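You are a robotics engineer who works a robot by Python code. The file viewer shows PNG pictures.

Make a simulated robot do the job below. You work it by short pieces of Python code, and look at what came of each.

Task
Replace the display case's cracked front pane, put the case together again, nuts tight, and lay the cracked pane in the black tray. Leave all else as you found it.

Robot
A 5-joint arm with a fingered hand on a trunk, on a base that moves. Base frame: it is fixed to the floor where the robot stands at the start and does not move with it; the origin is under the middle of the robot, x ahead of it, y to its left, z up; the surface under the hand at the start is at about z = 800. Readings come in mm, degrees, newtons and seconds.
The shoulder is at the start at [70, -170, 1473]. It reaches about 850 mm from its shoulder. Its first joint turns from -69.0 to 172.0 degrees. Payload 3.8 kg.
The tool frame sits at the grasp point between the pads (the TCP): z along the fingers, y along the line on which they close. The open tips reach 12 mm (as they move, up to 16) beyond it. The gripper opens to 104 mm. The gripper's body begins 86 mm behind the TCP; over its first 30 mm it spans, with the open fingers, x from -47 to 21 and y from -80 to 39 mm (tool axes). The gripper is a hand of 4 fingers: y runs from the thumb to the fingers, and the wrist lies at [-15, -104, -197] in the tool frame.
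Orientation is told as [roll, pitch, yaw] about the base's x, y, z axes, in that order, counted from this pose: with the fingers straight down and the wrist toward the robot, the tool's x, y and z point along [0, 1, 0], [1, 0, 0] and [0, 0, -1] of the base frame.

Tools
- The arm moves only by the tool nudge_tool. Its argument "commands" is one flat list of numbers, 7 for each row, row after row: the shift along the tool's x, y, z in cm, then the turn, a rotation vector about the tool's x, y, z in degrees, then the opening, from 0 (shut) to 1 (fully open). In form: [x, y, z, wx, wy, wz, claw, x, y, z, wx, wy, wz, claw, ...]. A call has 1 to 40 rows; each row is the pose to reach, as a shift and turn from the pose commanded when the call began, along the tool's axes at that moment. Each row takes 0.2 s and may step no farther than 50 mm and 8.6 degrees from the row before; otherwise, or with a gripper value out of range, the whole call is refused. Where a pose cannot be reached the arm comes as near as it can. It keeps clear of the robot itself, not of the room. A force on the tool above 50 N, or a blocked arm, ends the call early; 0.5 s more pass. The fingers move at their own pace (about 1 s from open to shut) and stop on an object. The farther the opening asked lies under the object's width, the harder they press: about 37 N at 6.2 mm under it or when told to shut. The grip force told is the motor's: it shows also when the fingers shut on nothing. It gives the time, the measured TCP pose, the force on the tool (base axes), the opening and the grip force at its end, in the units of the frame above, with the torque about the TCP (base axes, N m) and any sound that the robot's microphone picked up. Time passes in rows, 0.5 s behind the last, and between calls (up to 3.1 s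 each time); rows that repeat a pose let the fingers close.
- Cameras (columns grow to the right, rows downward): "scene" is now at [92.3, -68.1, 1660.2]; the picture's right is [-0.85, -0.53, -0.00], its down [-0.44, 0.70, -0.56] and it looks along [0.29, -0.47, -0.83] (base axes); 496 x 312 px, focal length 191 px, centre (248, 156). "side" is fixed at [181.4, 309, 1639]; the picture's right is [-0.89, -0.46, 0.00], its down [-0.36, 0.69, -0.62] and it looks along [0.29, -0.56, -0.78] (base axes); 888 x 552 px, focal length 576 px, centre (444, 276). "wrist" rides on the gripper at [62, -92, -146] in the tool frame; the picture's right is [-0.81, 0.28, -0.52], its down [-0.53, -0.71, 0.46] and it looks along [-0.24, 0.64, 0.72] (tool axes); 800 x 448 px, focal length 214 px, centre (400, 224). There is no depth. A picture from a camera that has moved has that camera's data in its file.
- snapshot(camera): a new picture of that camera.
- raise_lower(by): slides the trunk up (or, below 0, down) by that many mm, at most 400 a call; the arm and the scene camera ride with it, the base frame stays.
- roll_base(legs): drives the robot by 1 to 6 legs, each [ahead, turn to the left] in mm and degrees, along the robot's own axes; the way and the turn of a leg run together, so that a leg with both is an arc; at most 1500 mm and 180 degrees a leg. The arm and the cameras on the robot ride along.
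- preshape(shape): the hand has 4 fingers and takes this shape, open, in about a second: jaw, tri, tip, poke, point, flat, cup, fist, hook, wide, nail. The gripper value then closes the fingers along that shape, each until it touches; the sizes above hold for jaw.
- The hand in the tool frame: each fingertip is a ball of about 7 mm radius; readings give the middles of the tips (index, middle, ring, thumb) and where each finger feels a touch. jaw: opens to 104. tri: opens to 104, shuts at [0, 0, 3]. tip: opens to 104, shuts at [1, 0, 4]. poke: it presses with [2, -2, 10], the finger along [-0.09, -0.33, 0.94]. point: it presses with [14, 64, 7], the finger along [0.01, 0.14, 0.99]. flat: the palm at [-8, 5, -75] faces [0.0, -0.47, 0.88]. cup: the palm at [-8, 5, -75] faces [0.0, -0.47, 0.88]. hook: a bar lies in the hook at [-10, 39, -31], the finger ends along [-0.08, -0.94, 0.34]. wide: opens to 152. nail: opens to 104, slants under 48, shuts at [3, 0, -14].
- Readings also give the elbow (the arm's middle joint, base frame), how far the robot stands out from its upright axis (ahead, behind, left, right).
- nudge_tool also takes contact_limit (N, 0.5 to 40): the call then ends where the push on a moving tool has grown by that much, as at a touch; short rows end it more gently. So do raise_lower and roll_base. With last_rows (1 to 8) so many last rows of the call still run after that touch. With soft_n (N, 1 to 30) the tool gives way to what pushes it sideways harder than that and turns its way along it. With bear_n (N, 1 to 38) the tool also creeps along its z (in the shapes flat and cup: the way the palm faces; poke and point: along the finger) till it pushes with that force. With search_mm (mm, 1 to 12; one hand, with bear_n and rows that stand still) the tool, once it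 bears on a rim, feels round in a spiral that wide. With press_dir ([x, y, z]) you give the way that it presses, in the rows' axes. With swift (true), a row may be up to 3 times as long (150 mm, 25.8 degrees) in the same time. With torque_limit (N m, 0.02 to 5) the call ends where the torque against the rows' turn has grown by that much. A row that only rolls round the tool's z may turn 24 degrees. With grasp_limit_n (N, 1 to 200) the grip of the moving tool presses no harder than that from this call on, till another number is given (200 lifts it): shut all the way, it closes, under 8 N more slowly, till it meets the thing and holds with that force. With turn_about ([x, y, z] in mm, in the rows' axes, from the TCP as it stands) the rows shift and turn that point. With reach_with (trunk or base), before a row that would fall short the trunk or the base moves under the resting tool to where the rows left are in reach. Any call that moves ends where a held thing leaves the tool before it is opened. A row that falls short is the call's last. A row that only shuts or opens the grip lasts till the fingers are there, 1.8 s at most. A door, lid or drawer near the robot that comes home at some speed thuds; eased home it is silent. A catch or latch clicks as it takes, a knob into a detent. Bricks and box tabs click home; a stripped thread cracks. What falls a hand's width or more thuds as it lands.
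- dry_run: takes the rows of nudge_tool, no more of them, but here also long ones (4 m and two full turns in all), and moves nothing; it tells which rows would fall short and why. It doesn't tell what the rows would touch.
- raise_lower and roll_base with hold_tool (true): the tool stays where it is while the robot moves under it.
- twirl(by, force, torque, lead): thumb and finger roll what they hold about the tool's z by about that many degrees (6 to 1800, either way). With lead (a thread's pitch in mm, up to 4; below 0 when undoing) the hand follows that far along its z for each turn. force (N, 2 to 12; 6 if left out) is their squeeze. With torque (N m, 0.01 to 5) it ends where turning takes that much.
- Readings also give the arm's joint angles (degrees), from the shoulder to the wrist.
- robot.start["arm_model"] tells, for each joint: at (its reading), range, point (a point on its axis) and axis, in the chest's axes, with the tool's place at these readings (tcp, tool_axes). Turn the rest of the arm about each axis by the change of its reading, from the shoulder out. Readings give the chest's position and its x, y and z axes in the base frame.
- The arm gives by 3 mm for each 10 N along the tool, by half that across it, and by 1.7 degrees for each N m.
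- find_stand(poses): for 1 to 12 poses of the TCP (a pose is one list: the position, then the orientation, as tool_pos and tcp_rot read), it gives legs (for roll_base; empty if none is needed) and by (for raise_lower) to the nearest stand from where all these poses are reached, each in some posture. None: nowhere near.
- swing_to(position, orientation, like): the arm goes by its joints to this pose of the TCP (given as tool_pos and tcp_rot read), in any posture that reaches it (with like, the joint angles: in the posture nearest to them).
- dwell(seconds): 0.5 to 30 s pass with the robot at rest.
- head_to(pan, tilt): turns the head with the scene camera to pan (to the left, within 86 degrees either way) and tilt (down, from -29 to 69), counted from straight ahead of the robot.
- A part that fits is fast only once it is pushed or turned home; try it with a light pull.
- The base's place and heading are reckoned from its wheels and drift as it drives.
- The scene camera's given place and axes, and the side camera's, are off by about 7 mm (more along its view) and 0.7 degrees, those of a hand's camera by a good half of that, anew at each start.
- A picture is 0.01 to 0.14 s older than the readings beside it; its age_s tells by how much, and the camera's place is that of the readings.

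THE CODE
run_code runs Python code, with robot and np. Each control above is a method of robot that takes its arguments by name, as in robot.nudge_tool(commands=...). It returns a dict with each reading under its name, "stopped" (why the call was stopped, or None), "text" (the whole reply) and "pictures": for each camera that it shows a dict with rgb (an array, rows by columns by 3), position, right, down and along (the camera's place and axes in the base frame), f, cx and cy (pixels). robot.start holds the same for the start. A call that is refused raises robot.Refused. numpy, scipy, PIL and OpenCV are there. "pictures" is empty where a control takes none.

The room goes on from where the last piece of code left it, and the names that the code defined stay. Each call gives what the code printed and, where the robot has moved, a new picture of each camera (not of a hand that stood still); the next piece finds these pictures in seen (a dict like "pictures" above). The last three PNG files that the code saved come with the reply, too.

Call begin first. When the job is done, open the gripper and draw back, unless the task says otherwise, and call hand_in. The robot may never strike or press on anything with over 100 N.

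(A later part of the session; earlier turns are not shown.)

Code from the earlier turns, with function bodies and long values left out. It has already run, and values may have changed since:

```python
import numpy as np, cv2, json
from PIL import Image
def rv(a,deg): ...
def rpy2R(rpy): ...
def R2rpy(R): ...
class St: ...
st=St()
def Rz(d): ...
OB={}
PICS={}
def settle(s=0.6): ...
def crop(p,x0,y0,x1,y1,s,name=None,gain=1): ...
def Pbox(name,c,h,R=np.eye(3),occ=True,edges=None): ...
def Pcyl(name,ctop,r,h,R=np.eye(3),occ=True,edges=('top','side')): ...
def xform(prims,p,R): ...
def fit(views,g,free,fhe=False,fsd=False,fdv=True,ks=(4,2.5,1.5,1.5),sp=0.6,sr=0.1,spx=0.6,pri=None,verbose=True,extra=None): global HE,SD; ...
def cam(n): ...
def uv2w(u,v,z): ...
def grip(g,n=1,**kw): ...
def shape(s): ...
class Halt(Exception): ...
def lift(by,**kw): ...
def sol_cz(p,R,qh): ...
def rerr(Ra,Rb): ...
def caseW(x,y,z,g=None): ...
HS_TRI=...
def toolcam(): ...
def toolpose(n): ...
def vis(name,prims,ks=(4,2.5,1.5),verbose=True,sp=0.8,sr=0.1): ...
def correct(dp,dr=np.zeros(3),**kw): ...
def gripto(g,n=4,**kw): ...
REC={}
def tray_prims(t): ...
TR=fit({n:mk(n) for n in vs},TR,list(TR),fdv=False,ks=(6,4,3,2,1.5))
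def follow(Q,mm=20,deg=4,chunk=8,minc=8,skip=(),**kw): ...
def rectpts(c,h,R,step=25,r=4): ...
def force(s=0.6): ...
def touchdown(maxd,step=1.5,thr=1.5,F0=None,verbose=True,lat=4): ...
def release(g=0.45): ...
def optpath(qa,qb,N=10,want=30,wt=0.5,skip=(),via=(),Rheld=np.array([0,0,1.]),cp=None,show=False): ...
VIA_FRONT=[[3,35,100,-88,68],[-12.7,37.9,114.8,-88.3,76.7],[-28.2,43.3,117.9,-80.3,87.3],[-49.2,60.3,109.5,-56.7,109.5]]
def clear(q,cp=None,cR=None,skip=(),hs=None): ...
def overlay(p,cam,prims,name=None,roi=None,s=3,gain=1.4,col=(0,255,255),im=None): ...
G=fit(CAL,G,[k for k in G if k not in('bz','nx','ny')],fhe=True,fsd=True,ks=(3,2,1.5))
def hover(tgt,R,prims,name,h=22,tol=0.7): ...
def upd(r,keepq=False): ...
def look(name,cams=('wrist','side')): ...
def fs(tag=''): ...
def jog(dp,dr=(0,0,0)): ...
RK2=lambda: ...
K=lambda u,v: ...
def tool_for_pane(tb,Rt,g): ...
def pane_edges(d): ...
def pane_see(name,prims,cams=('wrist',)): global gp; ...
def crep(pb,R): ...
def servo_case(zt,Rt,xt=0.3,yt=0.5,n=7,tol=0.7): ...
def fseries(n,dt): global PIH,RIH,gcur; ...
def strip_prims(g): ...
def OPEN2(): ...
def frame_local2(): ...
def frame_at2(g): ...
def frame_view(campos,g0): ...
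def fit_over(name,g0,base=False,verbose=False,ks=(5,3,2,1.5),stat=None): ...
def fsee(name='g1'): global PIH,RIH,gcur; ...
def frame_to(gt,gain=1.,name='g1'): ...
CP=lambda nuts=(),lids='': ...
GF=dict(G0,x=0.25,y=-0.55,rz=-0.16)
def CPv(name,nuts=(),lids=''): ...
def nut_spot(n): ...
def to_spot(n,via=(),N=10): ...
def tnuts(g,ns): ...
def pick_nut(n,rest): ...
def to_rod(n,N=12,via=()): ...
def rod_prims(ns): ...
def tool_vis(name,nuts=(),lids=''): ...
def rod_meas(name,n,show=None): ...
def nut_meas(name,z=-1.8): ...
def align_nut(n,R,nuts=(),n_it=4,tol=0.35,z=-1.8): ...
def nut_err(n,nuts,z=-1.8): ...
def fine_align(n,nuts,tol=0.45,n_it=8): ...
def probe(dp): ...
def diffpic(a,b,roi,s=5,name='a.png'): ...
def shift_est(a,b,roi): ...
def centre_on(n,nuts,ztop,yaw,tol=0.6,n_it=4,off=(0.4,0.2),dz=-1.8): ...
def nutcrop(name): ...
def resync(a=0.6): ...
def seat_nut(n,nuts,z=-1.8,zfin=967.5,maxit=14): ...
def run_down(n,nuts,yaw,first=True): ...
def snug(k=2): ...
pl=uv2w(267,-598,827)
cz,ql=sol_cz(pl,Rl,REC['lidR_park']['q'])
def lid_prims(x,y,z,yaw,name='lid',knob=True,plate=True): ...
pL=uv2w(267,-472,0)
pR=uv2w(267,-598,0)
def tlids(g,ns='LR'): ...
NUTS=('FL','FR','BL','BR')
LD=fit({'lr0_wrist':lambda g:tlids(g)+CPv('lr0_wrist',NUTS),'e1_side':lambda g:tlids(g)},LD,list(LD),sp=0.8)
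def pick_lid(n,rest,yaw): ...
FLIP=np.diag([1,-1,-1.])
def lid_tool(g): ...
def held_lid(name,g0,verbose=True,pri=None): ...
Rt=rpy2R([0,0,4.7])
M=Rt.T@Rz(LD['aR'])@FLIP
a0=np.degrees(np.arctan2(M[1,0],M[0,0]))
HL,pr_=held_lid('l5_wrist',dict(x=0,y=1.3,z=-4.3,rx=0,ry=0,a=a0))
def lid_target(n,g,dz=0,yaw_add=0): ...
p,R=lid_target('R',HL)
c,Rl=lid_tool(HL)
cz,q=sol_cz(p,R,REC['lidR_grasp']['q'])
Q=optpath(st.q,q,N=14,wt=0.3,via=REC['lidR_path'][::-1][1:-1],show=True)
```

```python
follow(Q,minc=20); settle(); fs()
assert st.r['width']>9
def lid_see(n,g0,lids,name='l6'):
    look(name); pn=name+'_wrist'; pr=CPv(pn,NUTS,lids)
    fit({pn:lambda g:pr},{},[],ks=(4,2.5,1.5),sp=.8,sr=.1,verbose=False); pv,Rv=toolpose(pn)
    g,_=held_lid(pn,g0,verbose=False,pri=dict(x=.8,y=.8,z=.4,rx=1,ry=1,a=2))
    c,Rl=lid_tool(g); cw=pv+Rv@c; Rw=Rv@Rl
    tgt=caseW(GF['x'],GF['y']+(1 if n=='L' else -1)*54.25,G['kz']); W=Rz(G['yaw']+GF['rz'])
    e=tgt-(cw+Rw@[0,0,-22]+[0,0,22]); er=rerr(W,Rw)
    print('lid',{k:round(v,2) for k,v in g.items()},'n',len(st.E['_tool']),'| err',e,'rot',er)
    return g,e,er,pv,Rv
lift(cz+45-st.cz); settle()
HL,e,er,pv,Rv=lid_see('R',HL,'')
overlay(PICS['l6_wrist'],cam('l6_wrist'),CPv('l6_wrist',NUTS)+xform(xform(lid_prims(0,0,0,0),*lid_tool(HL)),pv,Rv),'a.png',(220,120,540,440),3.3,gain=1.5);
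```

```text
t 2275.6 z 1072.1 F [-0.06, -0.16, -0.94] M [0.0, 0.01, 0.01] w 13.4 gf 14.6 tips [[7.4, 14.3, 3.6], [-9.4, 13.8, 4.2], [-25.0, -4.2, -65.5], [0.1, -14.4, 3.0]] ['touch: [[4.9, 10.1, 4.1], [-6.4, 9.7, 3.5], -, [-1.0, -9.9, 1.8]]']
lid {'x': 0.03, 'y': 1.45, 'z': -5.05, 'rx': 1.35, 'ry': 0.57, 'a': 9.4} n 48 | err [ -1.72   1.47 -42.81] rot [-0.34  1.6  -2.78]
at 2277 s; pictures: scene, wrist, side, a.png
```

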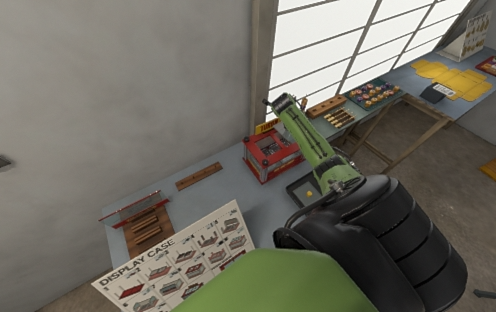

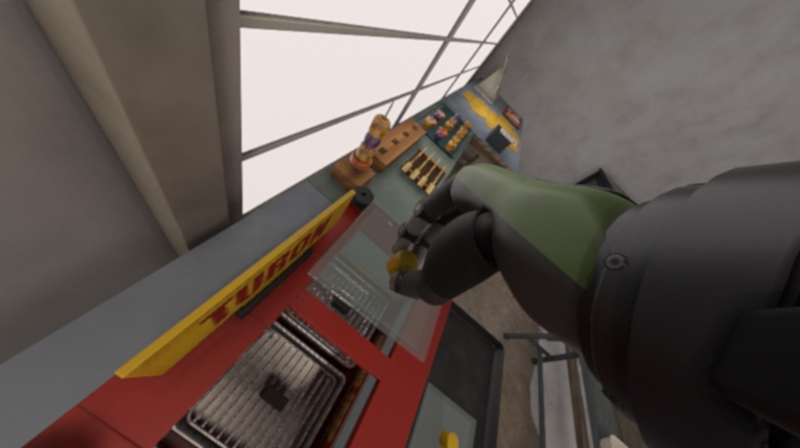

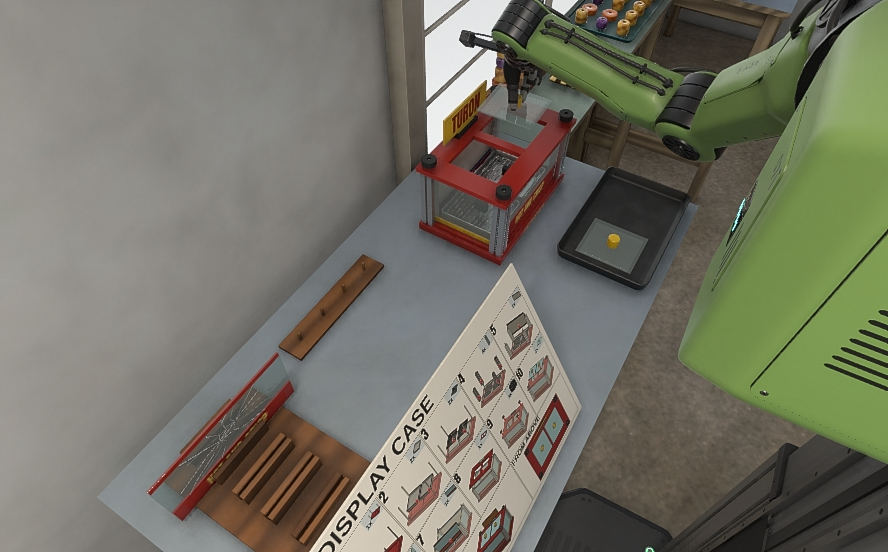

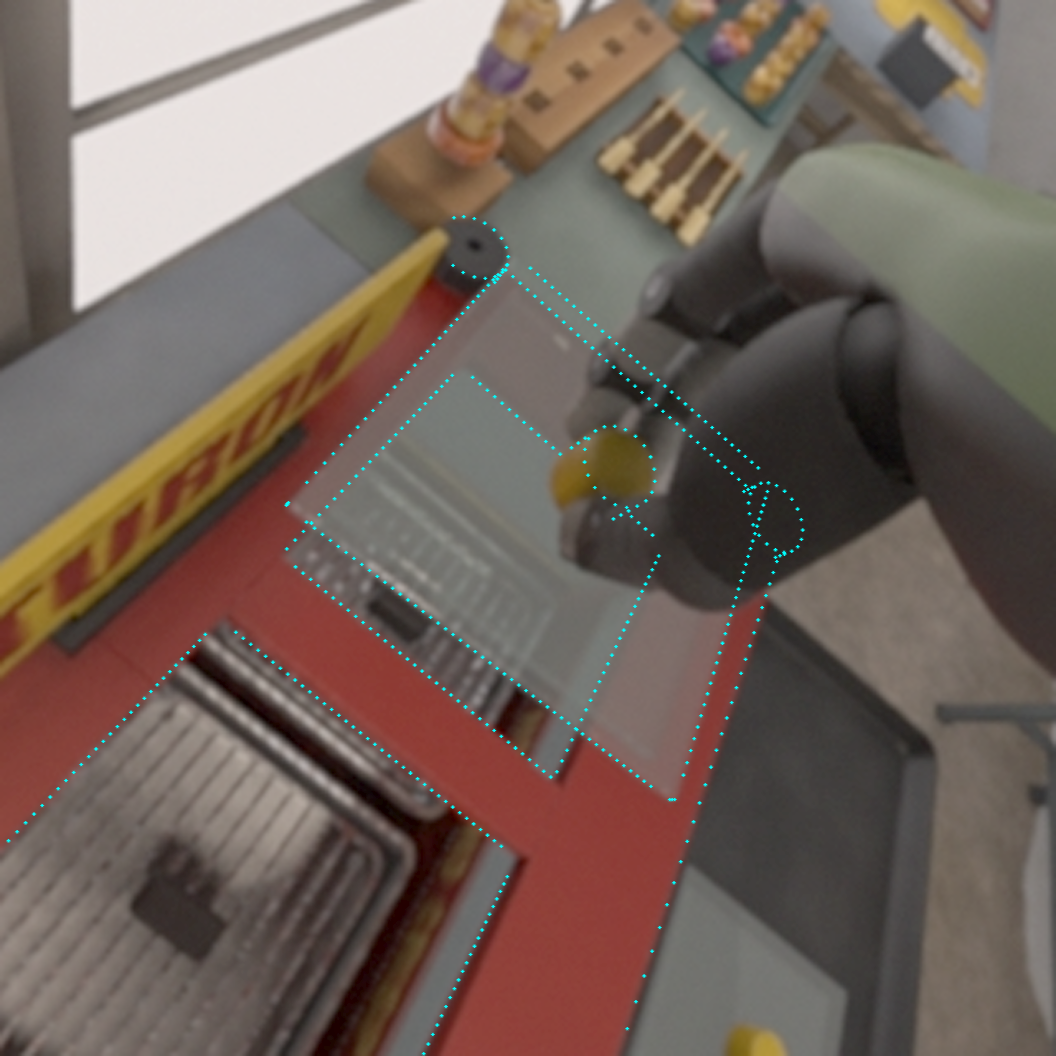

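```python
def lid_fix(e,er,k=0.9):
    dr=er*k; dp=e*[1,1,0]*k-np.cross(np.radians(dr),[0,0,-17]); correct(dp,dr); settle()
lid_fix(e,er)
HL,e,er,pv,Rv=lid_see('R',HL,'')
lift(e[2]+14,contact_limit=2); settle()
for i in range(4):
    HL,e,er,pv,Rv=lid_see('R',HL,'')
    if (np.hypot(*e[:2])<0.6 and abs(er[2])<0.5 and np.abs(er[:2]).max()<1.2) or i==3: break
    lid_fix(e,er*[.5,.5,1])
overlay(PICS['l6_wrist'],cam('l6_wrist'),CPv('l6_wrist',NUTS)+xform(xform(lid_prims(0,0,0,0),*lid_tool(HL)),pv,Rv),'a.png',(270,170,490,390),5,gain=1.5);
crop(PICS['l6_wrist'],270,170,490,390,5,'b.png',1.5);
```

```text
lid {'x': 0.82, 'y': 1.17, 'z': -5.03, 'rx': 1.19, 'ry': 1.6, 'a': 9.79} n 50 | err [ -1.46  -0.8  -43.78] rot [0.07 1.11 0.19]
lid {'x': 0.67, 'y': 1.03, 'z': -5.05, 'rx': 1.56, 'ry': 2.09, 'a': 9.63} n 54 | err [ -1.6   -1.05 -14.32] rot [-0.37  1.56  0.01]
lid {'x': 0.61, 'y': 0.99, 'z': -5.17, 'rx': 1.78, 'ry': 2.39, 'a': 9.58} n 54 | err [  1.85  -0.95 -13.33] rot [-0.4   0.99 -0.09]
lid {'x': 0.51, 'y': 1.04, 'z': -5.19, 'rx': 1.66, 'ry': 2.4, 'a': 11.02} n 53 | err [  0.32   0.52 -13.89] rot [0.18 0.69 1.46]
lid {'x': 0.36, 'y': 1.26, 'z': -5.23, 'rx': 1.8, 'ry': 2.53, 'a': 10.34} n 53 | err [  0.34   1.24 -15.25] rot [-0.19  0.32 -0.24]
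at 2291 s; pictures: scene, wrist, side, a.png, b.png
```

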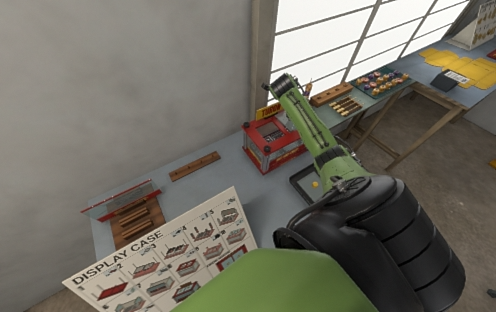

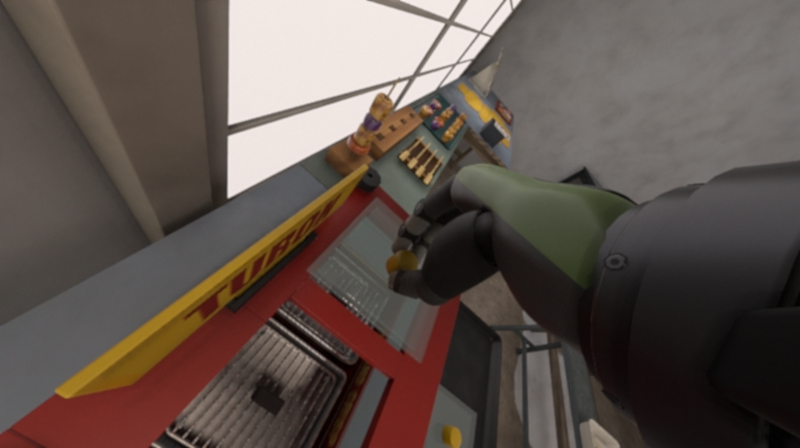

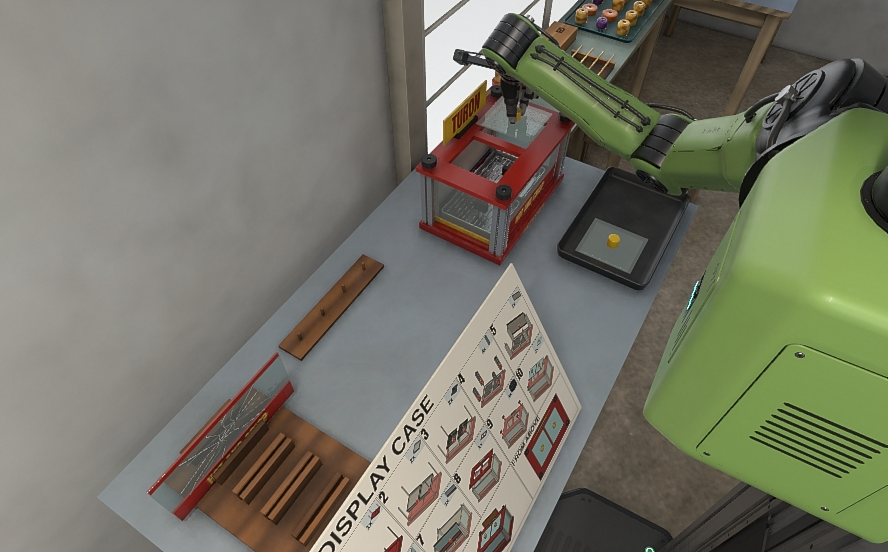

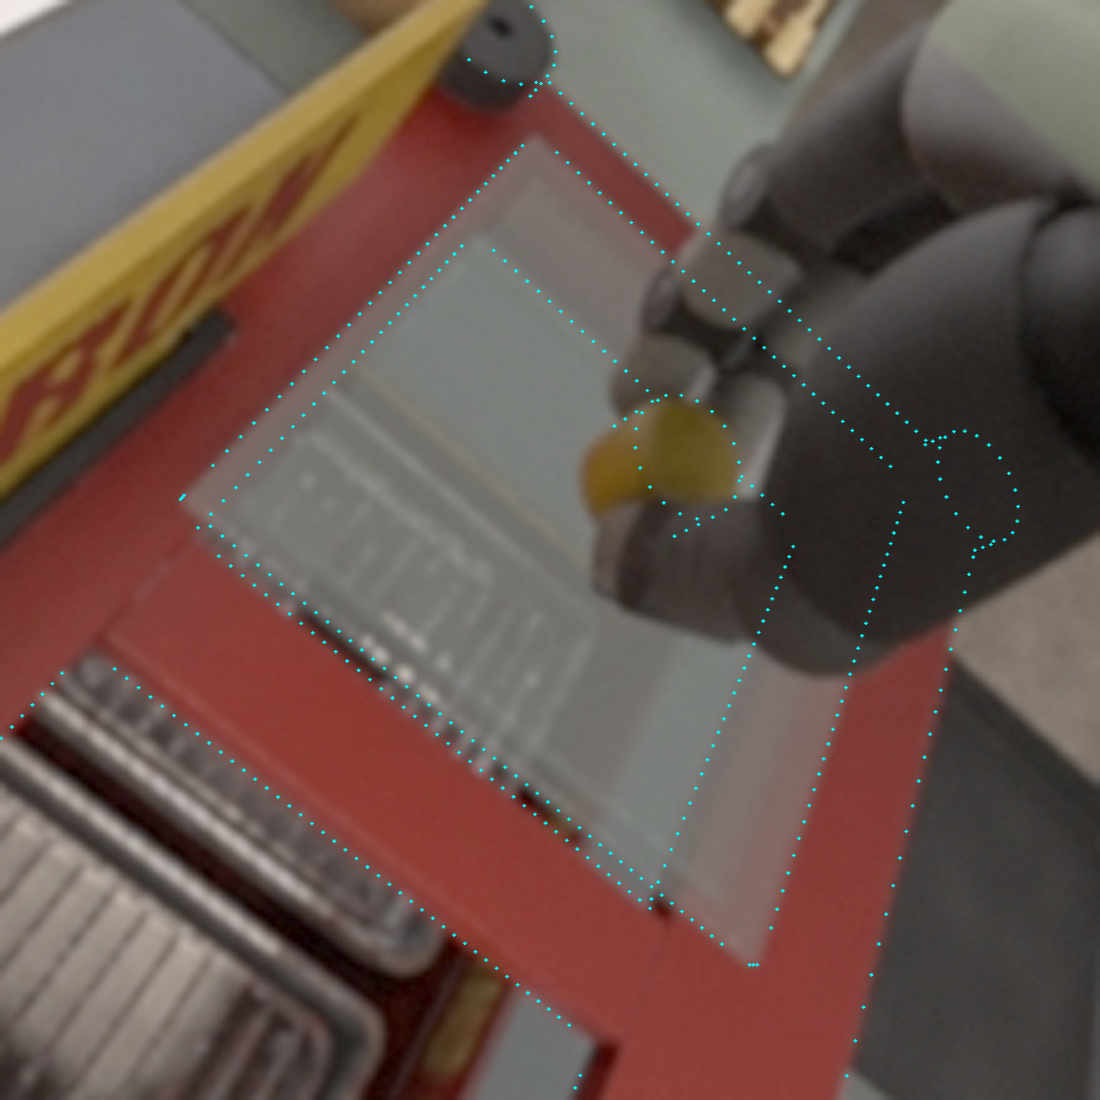

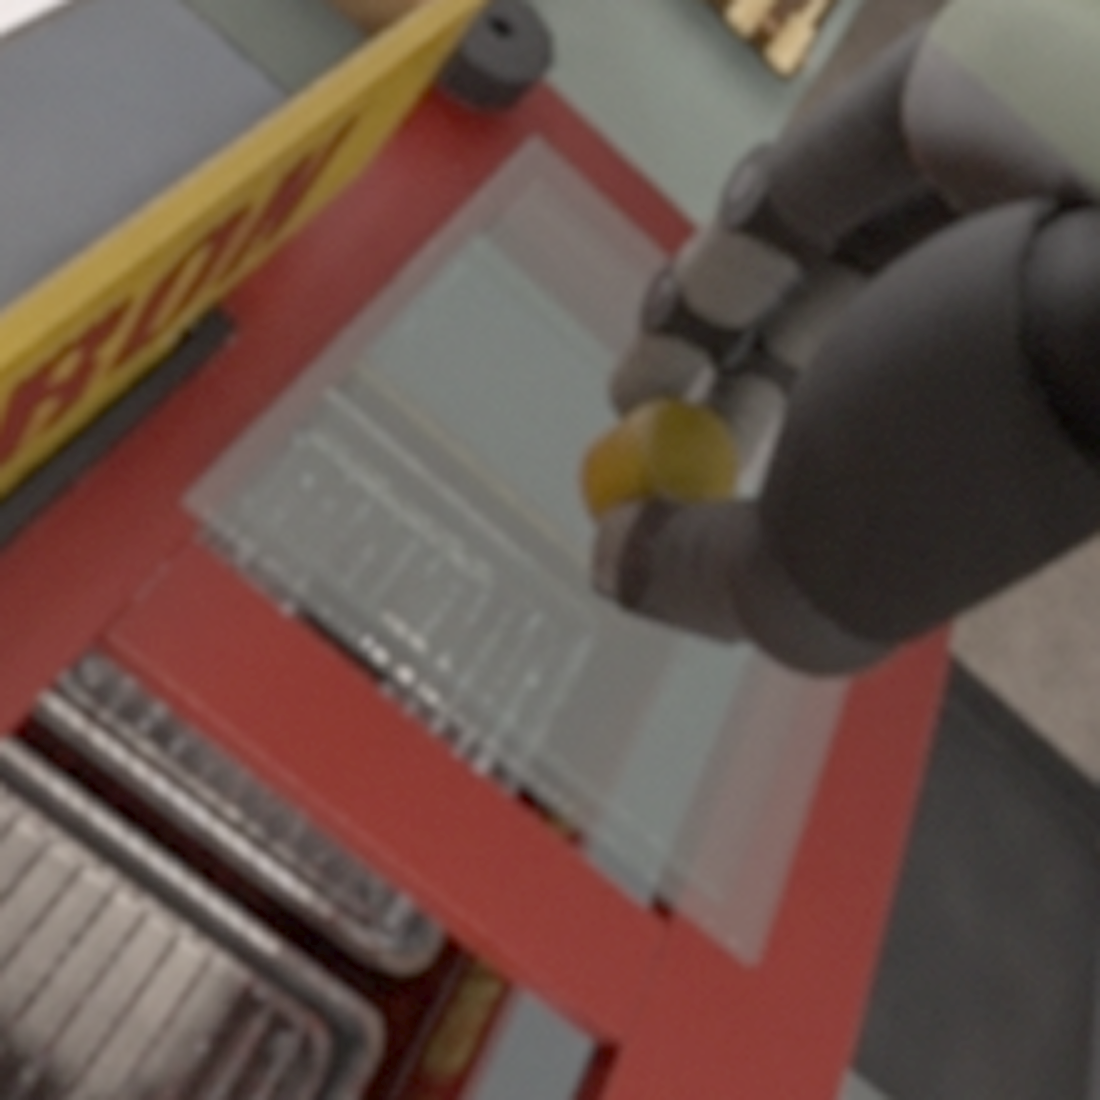

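```python
print(R2rpy(Rv),st.cz)
jog(e*[.8,.8,0]); settle()
HL,e,er,pv,Rv=lid_see('R',HL,'')
F0=force(); print(F0)
lift(e[2]+7); settle()
HL,e,er,pv,Rv=lid_see('R',HL,'')
if np.hypot(*e[:2])>0.8: jog(e*[.8,.8,0]); settle(); HL,e,er,pv,Rv=lid_see('R',HL,'')
d,F=touchdown(10,1.2,1.8,F0,lat=2.5)
HL,e,er,pv,Rv=lid_see('R',HL,''); fs()
crop(PICS['l6_wrist'],270,170,490,390,5,'b.png',1.5);
```

```text
[ -2.19  -1.65 -83.73] 1345.1192209627102
lid {'x': 0.28, 'y': 1.29, 'z': -5.26, 'rx': 1.96, 'ry': 2.79, 'a': 10.3} n 50 | err [  0.5    0.1  -15.44] rot [-0.4   0.53 -0.24]
[-0.23 -0.3  -1.15]
lid {'x': 0.22, 'y': 1.22, 'z': -5.34, 'rx': 2.02, 'ry': 2.98, 'a': 10.22} n 54 | err [ 0.36 -0.42 -6.65] rot [-0.53  0.72 -0.32]
touchdown [(1.2, np.float64(983.0), [0.0, 0.1, 0.1]), (2.4, np.float64(982.2), [0.4, 0.3, 0.0]), (3.6, np.float64(980.1), [0.3, 0.2, 0.3]), (4.8, np.float64(977.8), [-0.2, 0.3, -0.2]), (6.0, np.float64(979.1), [-0.0, 0.3, 0.5]), (7.2, np.float64(977.3), [0.1, 0.0, 1.3]), (8.4, np.float64(976.7), [1.2, 0.4, 2.2])]
lid {'x': 0.27, 'y': 1.08, 'z': -5.45, 'rx': 2.28, 'ry': 3.06, 'a': 10.09} n 53 | err [0.98 0.03 0.35] rot [-0.69  0.79 -0.48]
 t 2302.3 z 976.7 F [1.02, 0.13, 1.09] M [-0.07, -0.01, -0.02] w 14.1 gf 14.4 tips [[7.6, 12.4, 3.1], [-9.4, 12.0, 4.7], [-25.0, -4.2, -65.5], [-0.8, -12.4, 2.2]] ['touch: [[6.3, 8.5, 2.9], [-5.0, 9.7, 11.7], -, [0.4, -9.8, 2.9]]']
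at 2302 s; pictures: scene, wrist, side, b.png
```

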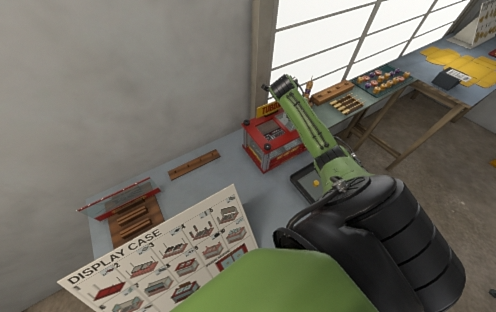

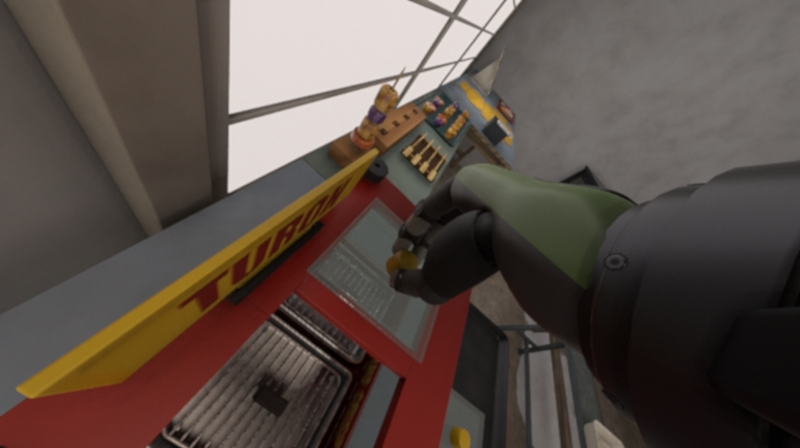

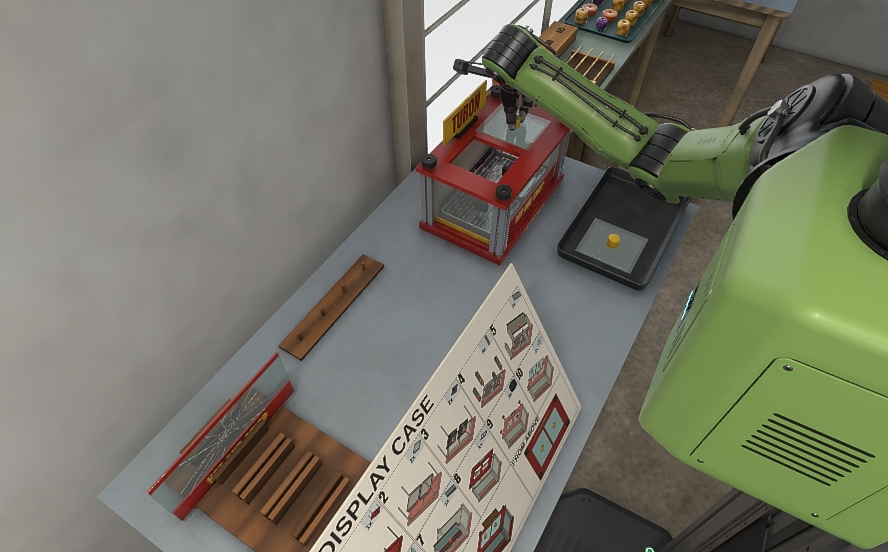

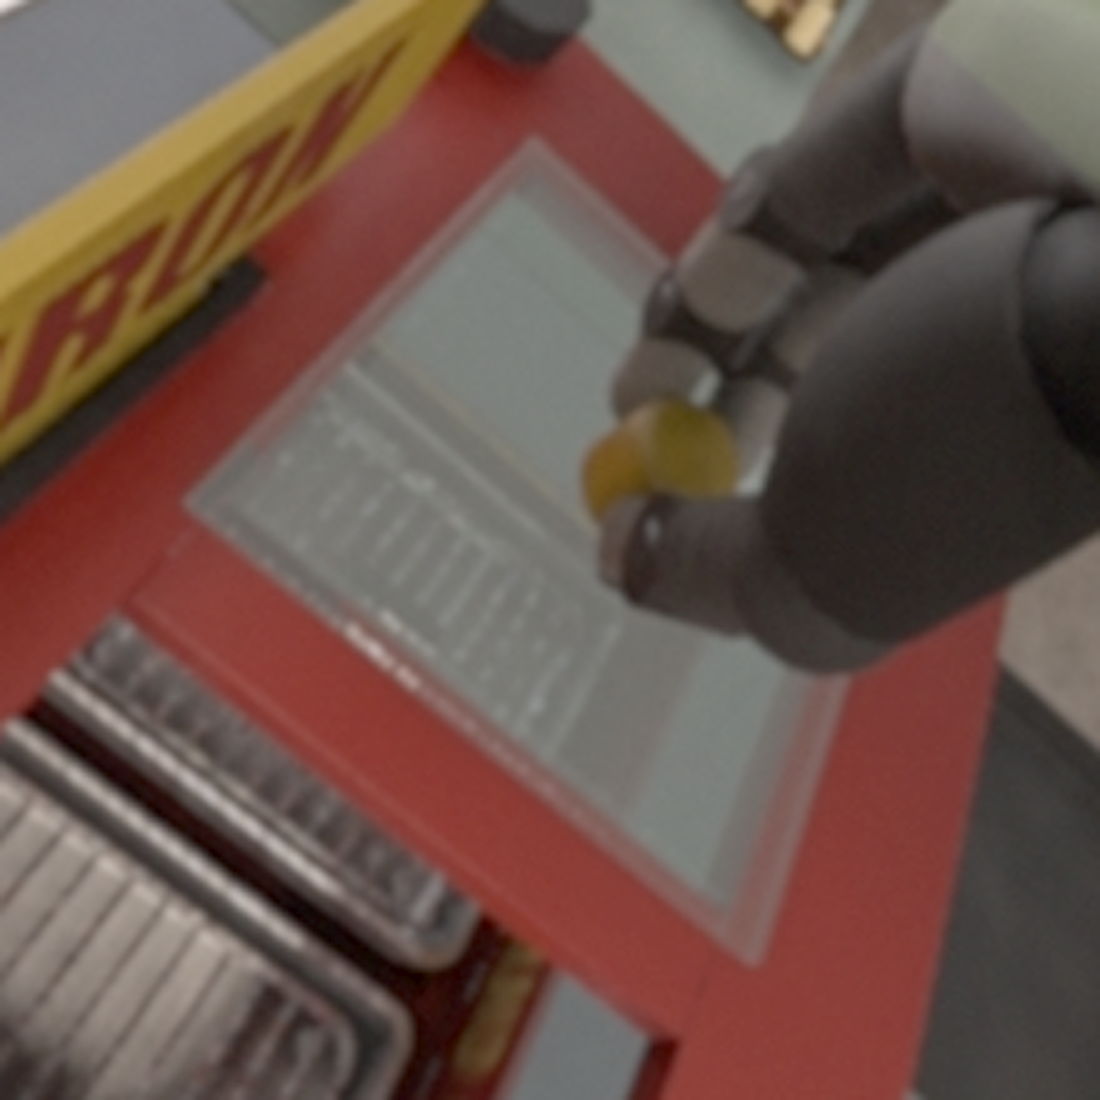

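```python
release(0.45); st.hs=HS_TRI; fs(); lift(28,contact_limit=3); settle()
def lid_check(n,lids,name):
    look(name); tgt=caseW(GF['x'],GF['y']+(1 if n=='L' else -1)*54.25,G['kz']); W=Rz(G['yaw']+GF['rz'])
    pl=lambda g: xform(lid_prims(0,0,0,0),tgt+W@[g['x'],g['y'],g['z']],W@rv([1,0,0],g['rx'])@rv([0,1,0],g['ry'])@Rz(g['a']))
    pr=CPv(name+'_wrist',NUTS,lids.replace(n,''))
    g=fit({name+'_wrist':lambda g:pl(g)+pr,name+'_side':lambda g:pl(g)},dict(x=0,y=0,z=0,rx=0,ry=0,a=0),['x','y','z','rx','ry','a'],sp=.8)
    return g
lid_check('R','R','l7')
crop(PICS['l7_wrist'],230,180,490,440,4,'b.png',1.5);
lift(1486.6-st.cz); settle(); look('l8')
a=crop(PICS['s0_side'],470,85,570,165,6); b=crop(PICS['l8_side'],470,85,570,165,6); Image.fromarray(np.hstack([a,b])).save('a.png')
```

```text
t 2305.2 z 977.2 F [0.09, 0.79, 3.38] M [0.13, -0.04, 0.03] w 48.9 gf 0.1 tips [[9.1, 29.4, 4.3], [-9.1, 31.1, 3.7], [-25.1, -7.6, -54.8], [-0.5, -32.6, 3.2]] ['touch: [-, -, -, [2.5, -36.1, 12.1]]']
x=-0.98(0.18) y=-0.47(0.18) z=-0.38(0.33) rx=0.65(0.29) ry=-0.12(0.40) a=0.34(0.21)
   l7_wrist 206 / 211 med 0.19 [-0.15, 0.3, -0.09, 0.05, 0.02, 0.1]
   l7_side 31 / 31 med 0.33
at 2311 s; pictures: scene, wrist, side, b.png, a.png
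```

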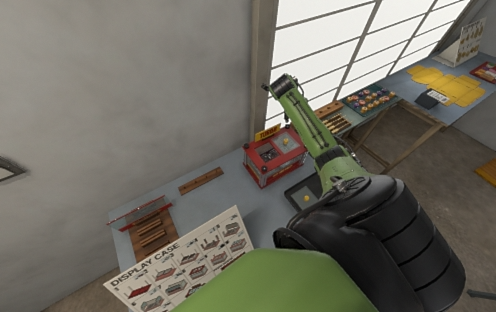

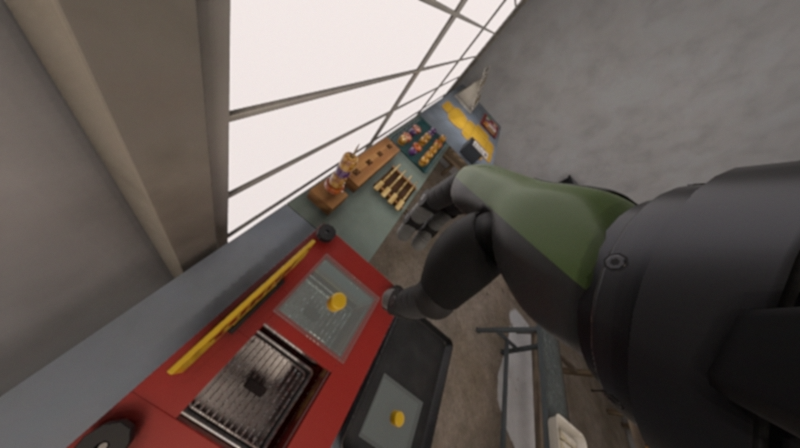

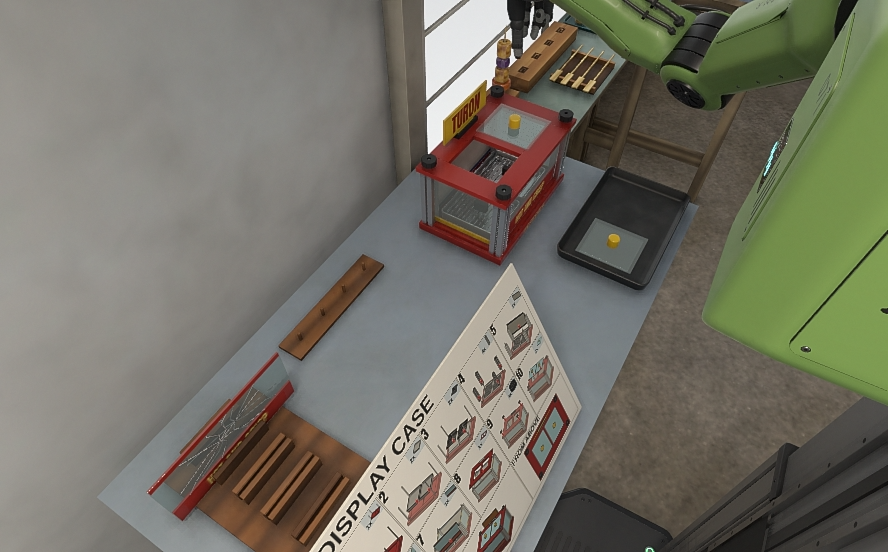

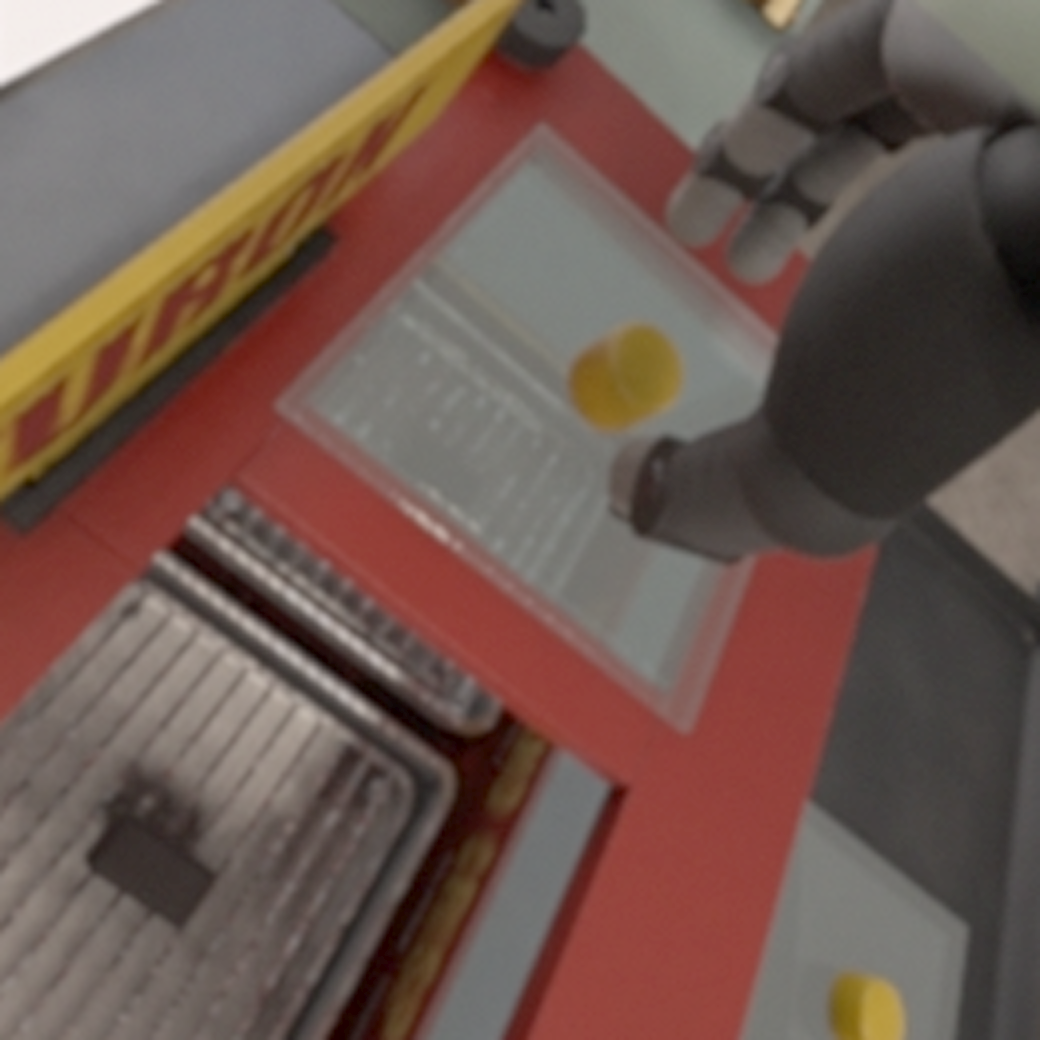

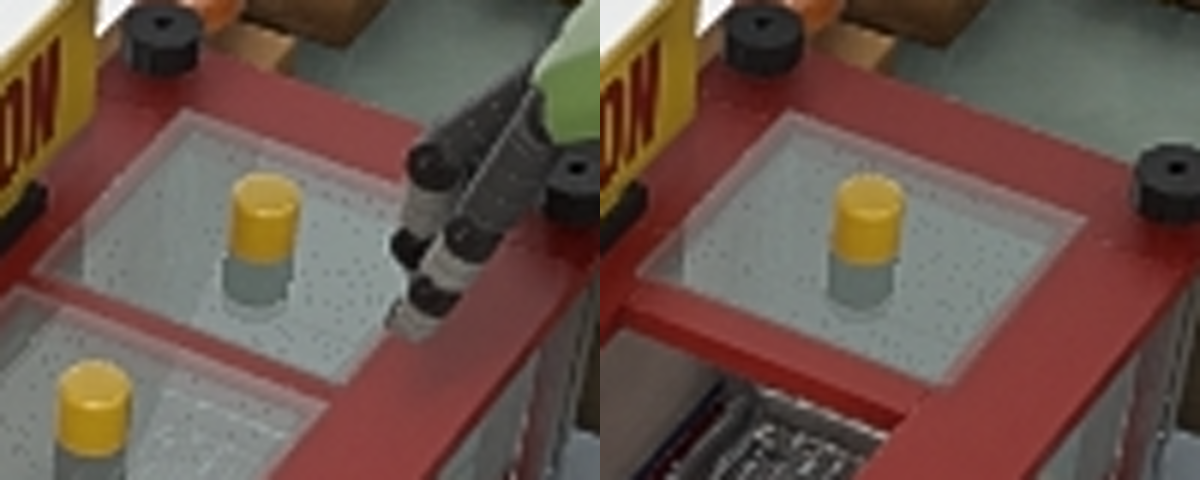

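```python
OB['case']=(np.array([485.91,-496.92,893.]),np.array([92.,142.,90.]),OB['case'][2])
yawL=-61
Rl=rpy2R([0,0,yawL]); pl=np.array([LD['xL'],LD['yL'],LD['z']-4.3])-Rl@[0,1.3,0]
cz,ql=sol_cz(pl,Rl,REC['lidL_park']['q']); print(cz,ql,min(clear(ql,np.array([st.B[0],st.B[1],c_]),skip=('tray','table','lids')) for c_ in np.arange(cz,1487,10)))
Q=optpath(st.q,ql,N=10,wt=0.1,via=VIA_FRONT[1:3],show=True)
follow(Q,minc=20); settle()
lift(cz+45-st.cz); settle()
pick_lid('L','L',yawL)
crop(PICS['l5_wrist'],240,150,520,400,4,'a.png',1.5);
```

```text
1355.2462102765357 [-43.38  54.41 107.4  -57.11 100.88] (119.68073644054851, 'frame', 'hand3')
path: rows 30 max tilt 6.6 clear 29.7 ('case', 'hand0') ends 108.3 110.6
   [ 16.97  40.39  87.67 -96.5   71.6 ] [ 463.86 -543.14 1108.79] [ -1.6   -3.11 -82.81] 98 sign hand0
   [ 10.27  40.89  91.45 -93.91  75.39] [ 442.85 -536.24 1084.37] [ -1.2   -4.34 -81.78] 87 case hand2
   [  3.46  41.68  95.06 -90.96  79.03] [ 419.68 -529.78 1062.36] [ -0.86  -5.34 -80.33] 64 case hand2
   [ -3.45  42.85  98.39 -87.58  82.52] [ 394.92 -524.16 1043.02] [ -0.63  -6.12 -78.4 ] 45 case hand2
   [-10.4   44.37 101.3  -83.66  85.85] [ 369.32 -519.26 1025.98] [ -0.51  -6.57 -75.98] 35 case hand0
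   [-17.29  46.   103.59 -79.1   89.04] [ 343.12 -513.83 1009.38] [ -0.4  -6.4 -73.2] 31 case hand0
   [-24.05  47.7  105.2  -73.95  92.11] [ 316.23 -507.94  993.22] [ -0.27  -5.56 -70.24] 49 case hand0
   [-30.64  49.69 106.29 -68.47  95.09] [ 288.97 -502.62  979.16] [ -0.16  -4.23 -67.17] 74 case hand0
   [-37.07  51.95 106.97 -62.82  98.  ] [ 261.31 -497.6   967.37] [ -0.09  -2.42 -64.06] 97 case hand3
   [-43.38  54.41 107.4  -57.11 100.88] [ 232.96 -491.82  957.59] [ -0.    -0.01 -61.  ] 111 lids hand2
err [  1.1    1.74 -24.96] [ 0.18 -0.17 -0.  ] med 0.17 n 131
err [  0.86  -0.48 -25.94] [ 0.2  -0.25  0.1 ] med 0.21 n 135
err [  0.83  -0.5  -25.93] [ 0.21 -0.25  0.1 ] med 0.20 n 133
at knob [ 0.03 -0.16  0.05] [ 0.11 -0.28  0.05]
 t 2329.8 z 826.2 F [-0.05, 0.41, -0.22] M [0.0, 0.01, 0.0] w 13.2 gf 9.8 tips [[8.5, 14.1, 3.7], [-8.6, 13.7, 4.7], [-24.9, -5.7, -63.7], [-0.9, -14.2, 3.4]] ['touch: [[6.3, 9.9, 3.9], [-5.1, 10.3, 3.4], -, [-1.0, -8.6, 3.1]]']
 t 2332.0 z 855.0 F [0.16, -0.11, -0.86] M [0.02, 0.01, -0.02] w 13.5 gf 14.0 tips [[7.3, 14.0, 3.7], [-8.7, 13.7, 3.6], [-25.6, -4.9, -65.1], [0.6, -14.0, 2.0]] ['touch: [[6.1, 9.9, 3.7], [-6.1, 9.6, 3.7], -, [0.7, -9.0, 2.9]]']
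at 2332 s; pictures: scene, wrist, side, a.png
```

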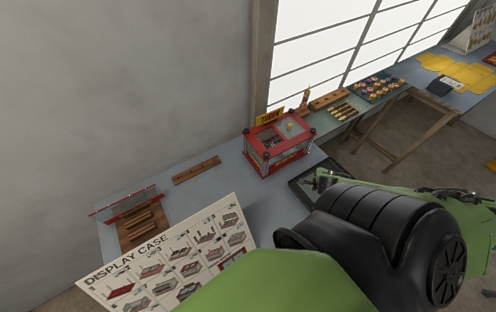

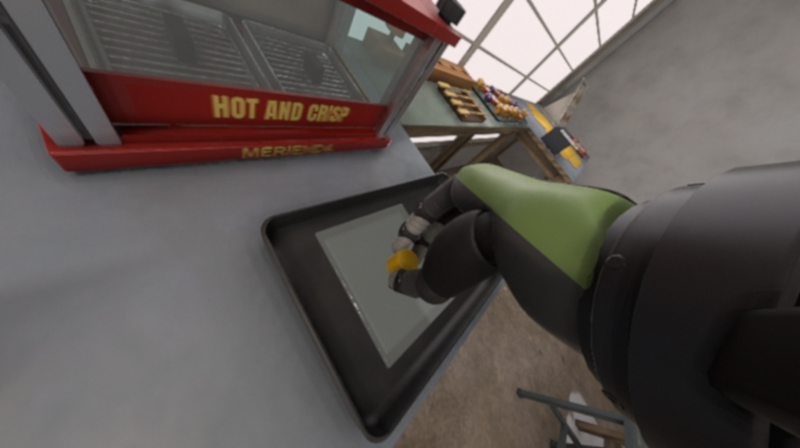

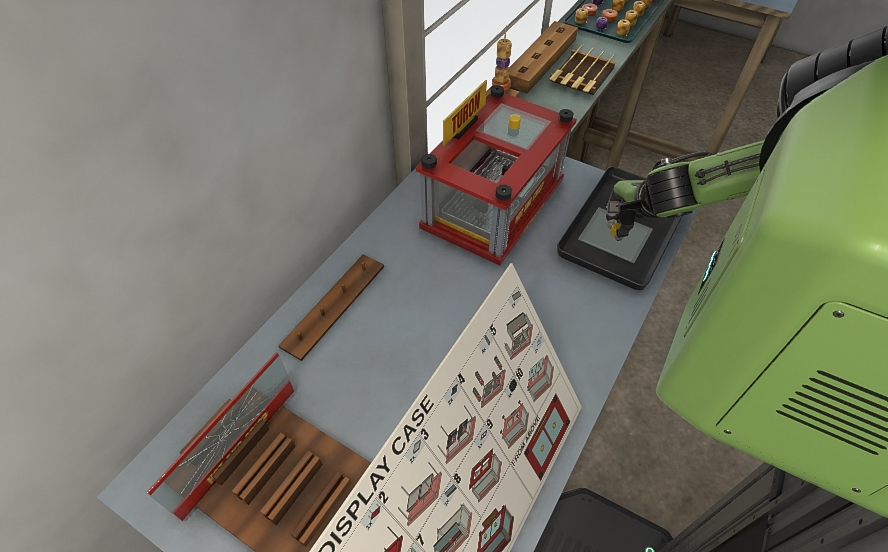

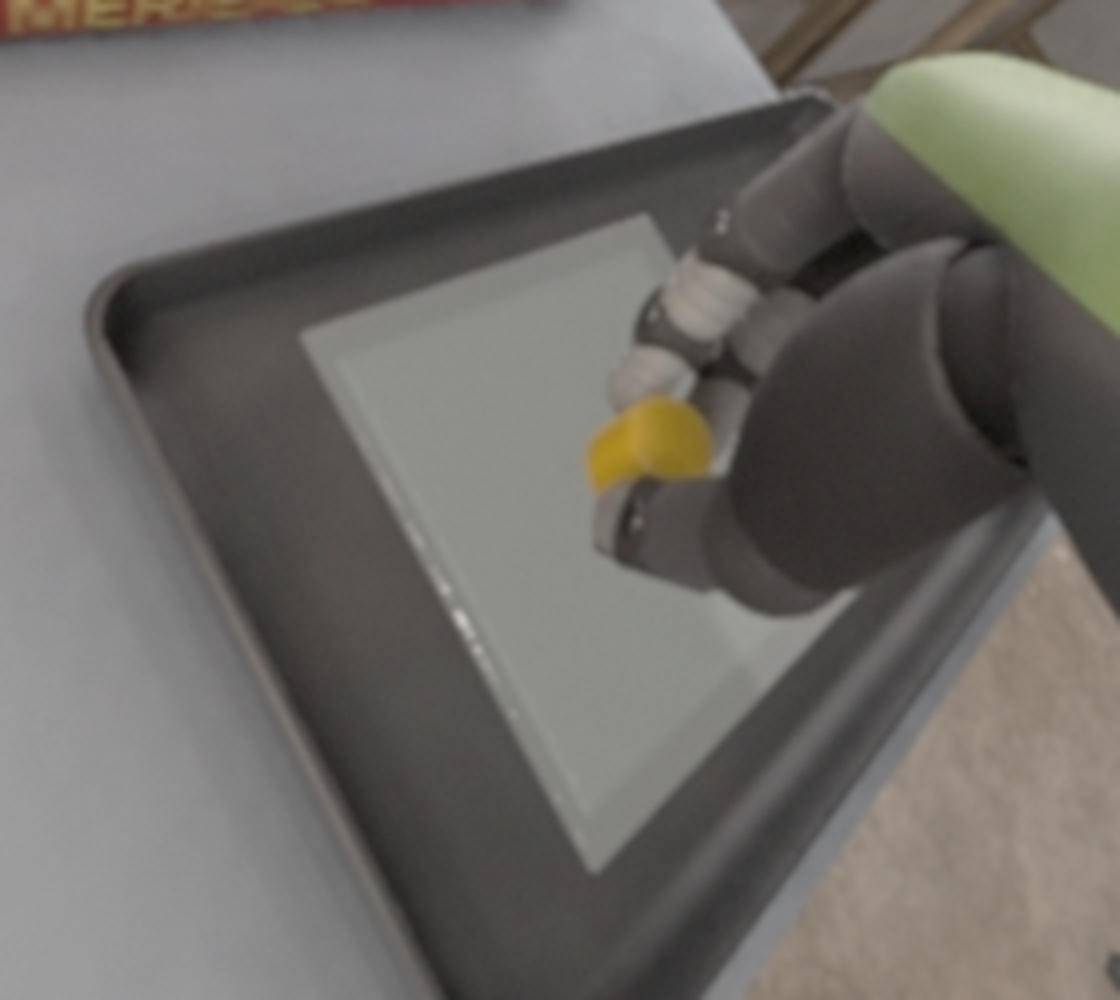

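```python
Rt=rpy2R([0,0,yawL]); M=Rt.T@Rz(LD['aL'])@FLIP; a0=np.degrees(np.arctan2(M[1,0],M[0,0])); print(a0)
HL,pr_=held_lid('l5_wrist',dict(x=0,y=1.3,z=-4.3,rx=0,ry=0,a=a0))
p,R=lid_target('L',HL); print(p,R2rpy(R))
c,Rl=lid_tool(HL); st.hs=HS_TRI+rectpts(c+[0,0,22],[55.5,50.5],Rl)
cz,q=sol_cz(p,R,REC['lidL_grasp']['q']); print(cz,q,[ (c_,clear(q,np.array([st.B[0],st.B[1],c_]),skip=('case','frame'))) for c_ in (cz,1486)])
lift(1486.6-st.cz); settle()
Q=optpath(st.q,q,N=12,wt=0.3,via=VIA_FRONT[::-1][1:],show=True)
```

```text
32.858777788749855
x=-0.08(0.38) y=2.02(0.23) z=-4.81(0.30) rx=0.76(0.40) ry=0.99(0.81) a=33.03(0.29)
   _tool 52 / 52 med 0.09 
[ 488.92 -441.46  977.64] [ -0.99  -0.76 -61.33]
1355.0233562185604 [ 14.    32.66 100.94 -95.54  57.16] [(np.float64(1355.0233562185604), (11.690787571904426, 'sign', 'hand28')), (1486, (60.07622979485875, 'sign', 'hand28'))]
path: rows 24 max tilt 1.7 clear 29.9 ('case', 'hand25') ends 98.4 60.7
   [-39.54  51.41 110.95 -63.46  97.06] [ 251.3  -471.83  968.29] [ -0.05  -0.43 -61.61] 83 frame hand25
   [-36.03  48.91 114.3  -69.38  93.79] [ 267.86 -454.05  981.35] [ -0.06  -0.67 -62.11] 67 frame hand25
   [-32.25  46.59 117.24 -75.09  90.45] [ 285.07 -438.74  996.43] [ -0.05  -0.92 -62.46] 51 case hand25
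   [-28.04  44.47 119.49 -80.35  87.03] [ 303.83 -426.94 1012.89] [  0.05  -1.27 -62.7 ] 35 case hand25
   [-23.22  42.42 120.48 -84.81  83.57] [ 324.96 -419.61 1028.65] [  0.31  -1.66 -63.03] 30 case hand25
   [-17.98  39.93 119.13 -88.15  80.04] [ 345.1  -417.25 1036.17] [  0.2   -1.37 -64.03] 33 case hand15
   [-12.47  37.7  116.6  -90.57  76.48] [ 367.77 -417.7  1042.53] [  0.08  -0.94 -64.81] 39 case hand14
   [ -6.9   35.95 113.6  -92.31  72.87] [ 392.58 -420.01 1050.9 ] [  0.01  -0.6  -65.05] 46 case hand13
   [ -1.43  34.63 110.45 -93.54  69.18] [ 418.08 -423.62 1061.94] [ -0.04  -0.43 -64.75] 57 case hand12
   [  3.88  33.67 107.27 -94.41  65.36] [ 443.18 -428.29 1075.55] [ -0.16  -0.42 -63.96] 63 sign hand28
   [  9.01  33.03 104.11 -95.04  61.36] [ 467.03 -434.21 1091.45] [ -0.45  -0.55 -62.78] 54 sign hand28
   [ 14.    32.66 100.94 -95.54  57.16] [ 488.98 -441.54 1109.31] [ -0.99  -0.78 -61.33] 61 sign hand28
at 2334 s; pictures: scene, wrist, side
```

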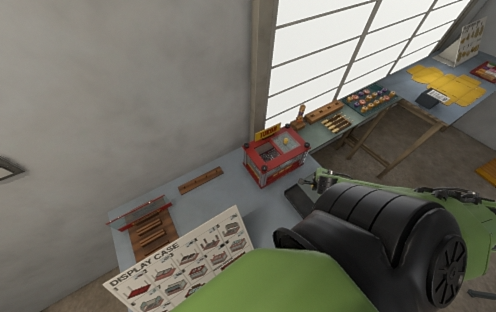

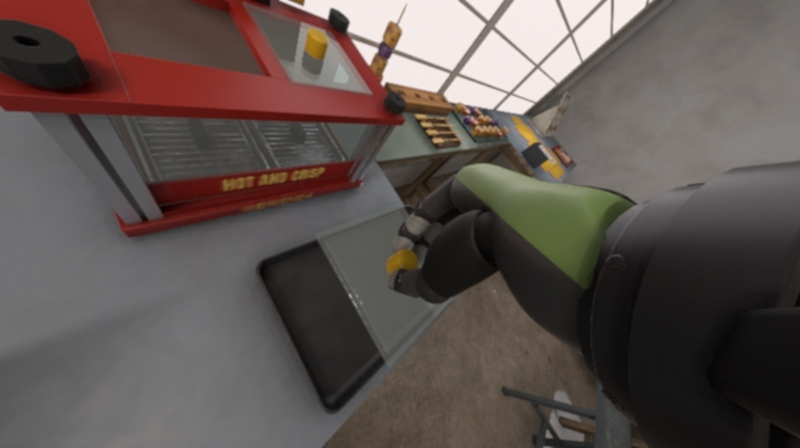

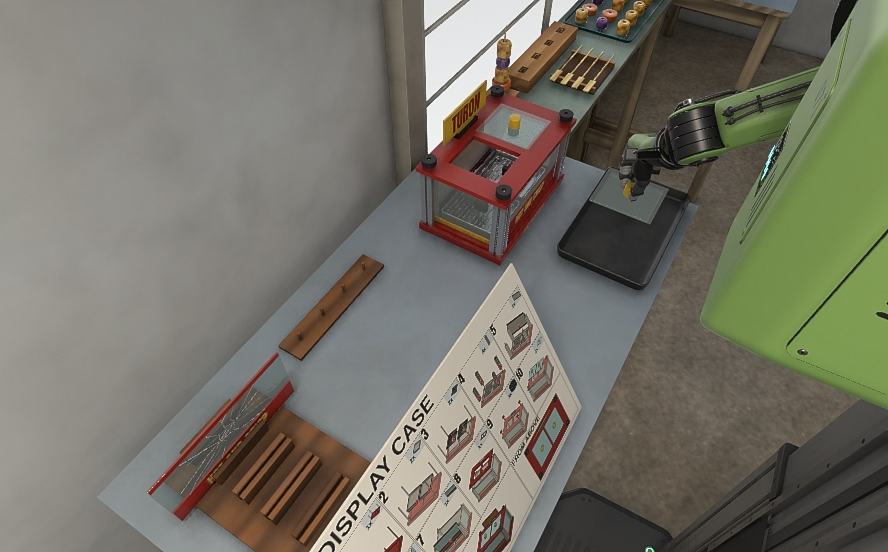

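```python
follow(Q,minc=20); settle(); fs()
assert st.r['width']>9
lift(cz+68-st.cz); settle()
HL,e,er,pv,Rv=lid_see('L',HL,'R')
lid_fix(e,er*[.3,.3,1])
HL,e,er,pv,Rv=lid_see('L',HL,'R')
assert np.hypot(*e[:2])<4
lift(e[2]+14,contact_limit=2); settle()
for i in range(3):
    HL,e,er,pv,Rv=lid_see('L',HL,'R')
    if (abs(er[2])<0.6 and np.abs(er[:2]).max()<1.2 and np.hypot(*e[:2])<2) or i==2: break
    lid_fix(e,er*[.6,.6,1])
print(R2rpy(Rv),st.cz,st.q)
overlay(PICS['l6_wrist'],cam('l6_wrist'),CPv('l6_wrist',NUTS,'R')+xform(xform(lid_prims(0,0,0,0),*lid_tool(HL)),pv,Rv),'a.png',(270,170,490,390),5,gain=1.5);
```

```text
t 2341.1 z 1106.6 F [-0.03, 0.36, -0.94] M [0.02, 0.01, 0.03] w 14.3 gf 14.1 tips [[8.6, 14.4, 3.0], [-8.2, 12.4, 4.1], [-25.6, -4.9, -65.1], [0.5, -14.6, 3.3]] ['touch: [[6.1, 9.7, 3.2], [-5.3, 8.8, 5.0], -, [-0.5, -9.7, 2.8]]']
lid {'x': 0.4, 'y': 1.93, 'z': -4.91, 'rx': 0.25, 'ry': 1.28, 'a': 32.44} n 52 | err [ -0.74   0.52 -65.1 ] rot [ 0.05  0.51 -0.59]
lid {'x': 0.3, 'y': 1.93, 'z': -5.05, 'rx': 0.15, 'ry': 1.32, 'a': 31.84} n 52 | err [ -1.05   0.78 -64.86] rot [ 0.02  0.6  -0.72]
lid {'x': -0.19, 'y': 1.92, 'z': -5.02, 'rx': 0.31, 'ry': 1.46, 'a': 32.0} n 51 | err [  0.13  -0.8  -14.  ] rot [ 0.02  0.66 -0.43]
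[ -0.88  -0.63 -61.93] 1366.015100632404 [ 14.6   32.82 101.55 -97.09  57.21]
at 2349 s; pictures: scene, wrist, side, a.png
```

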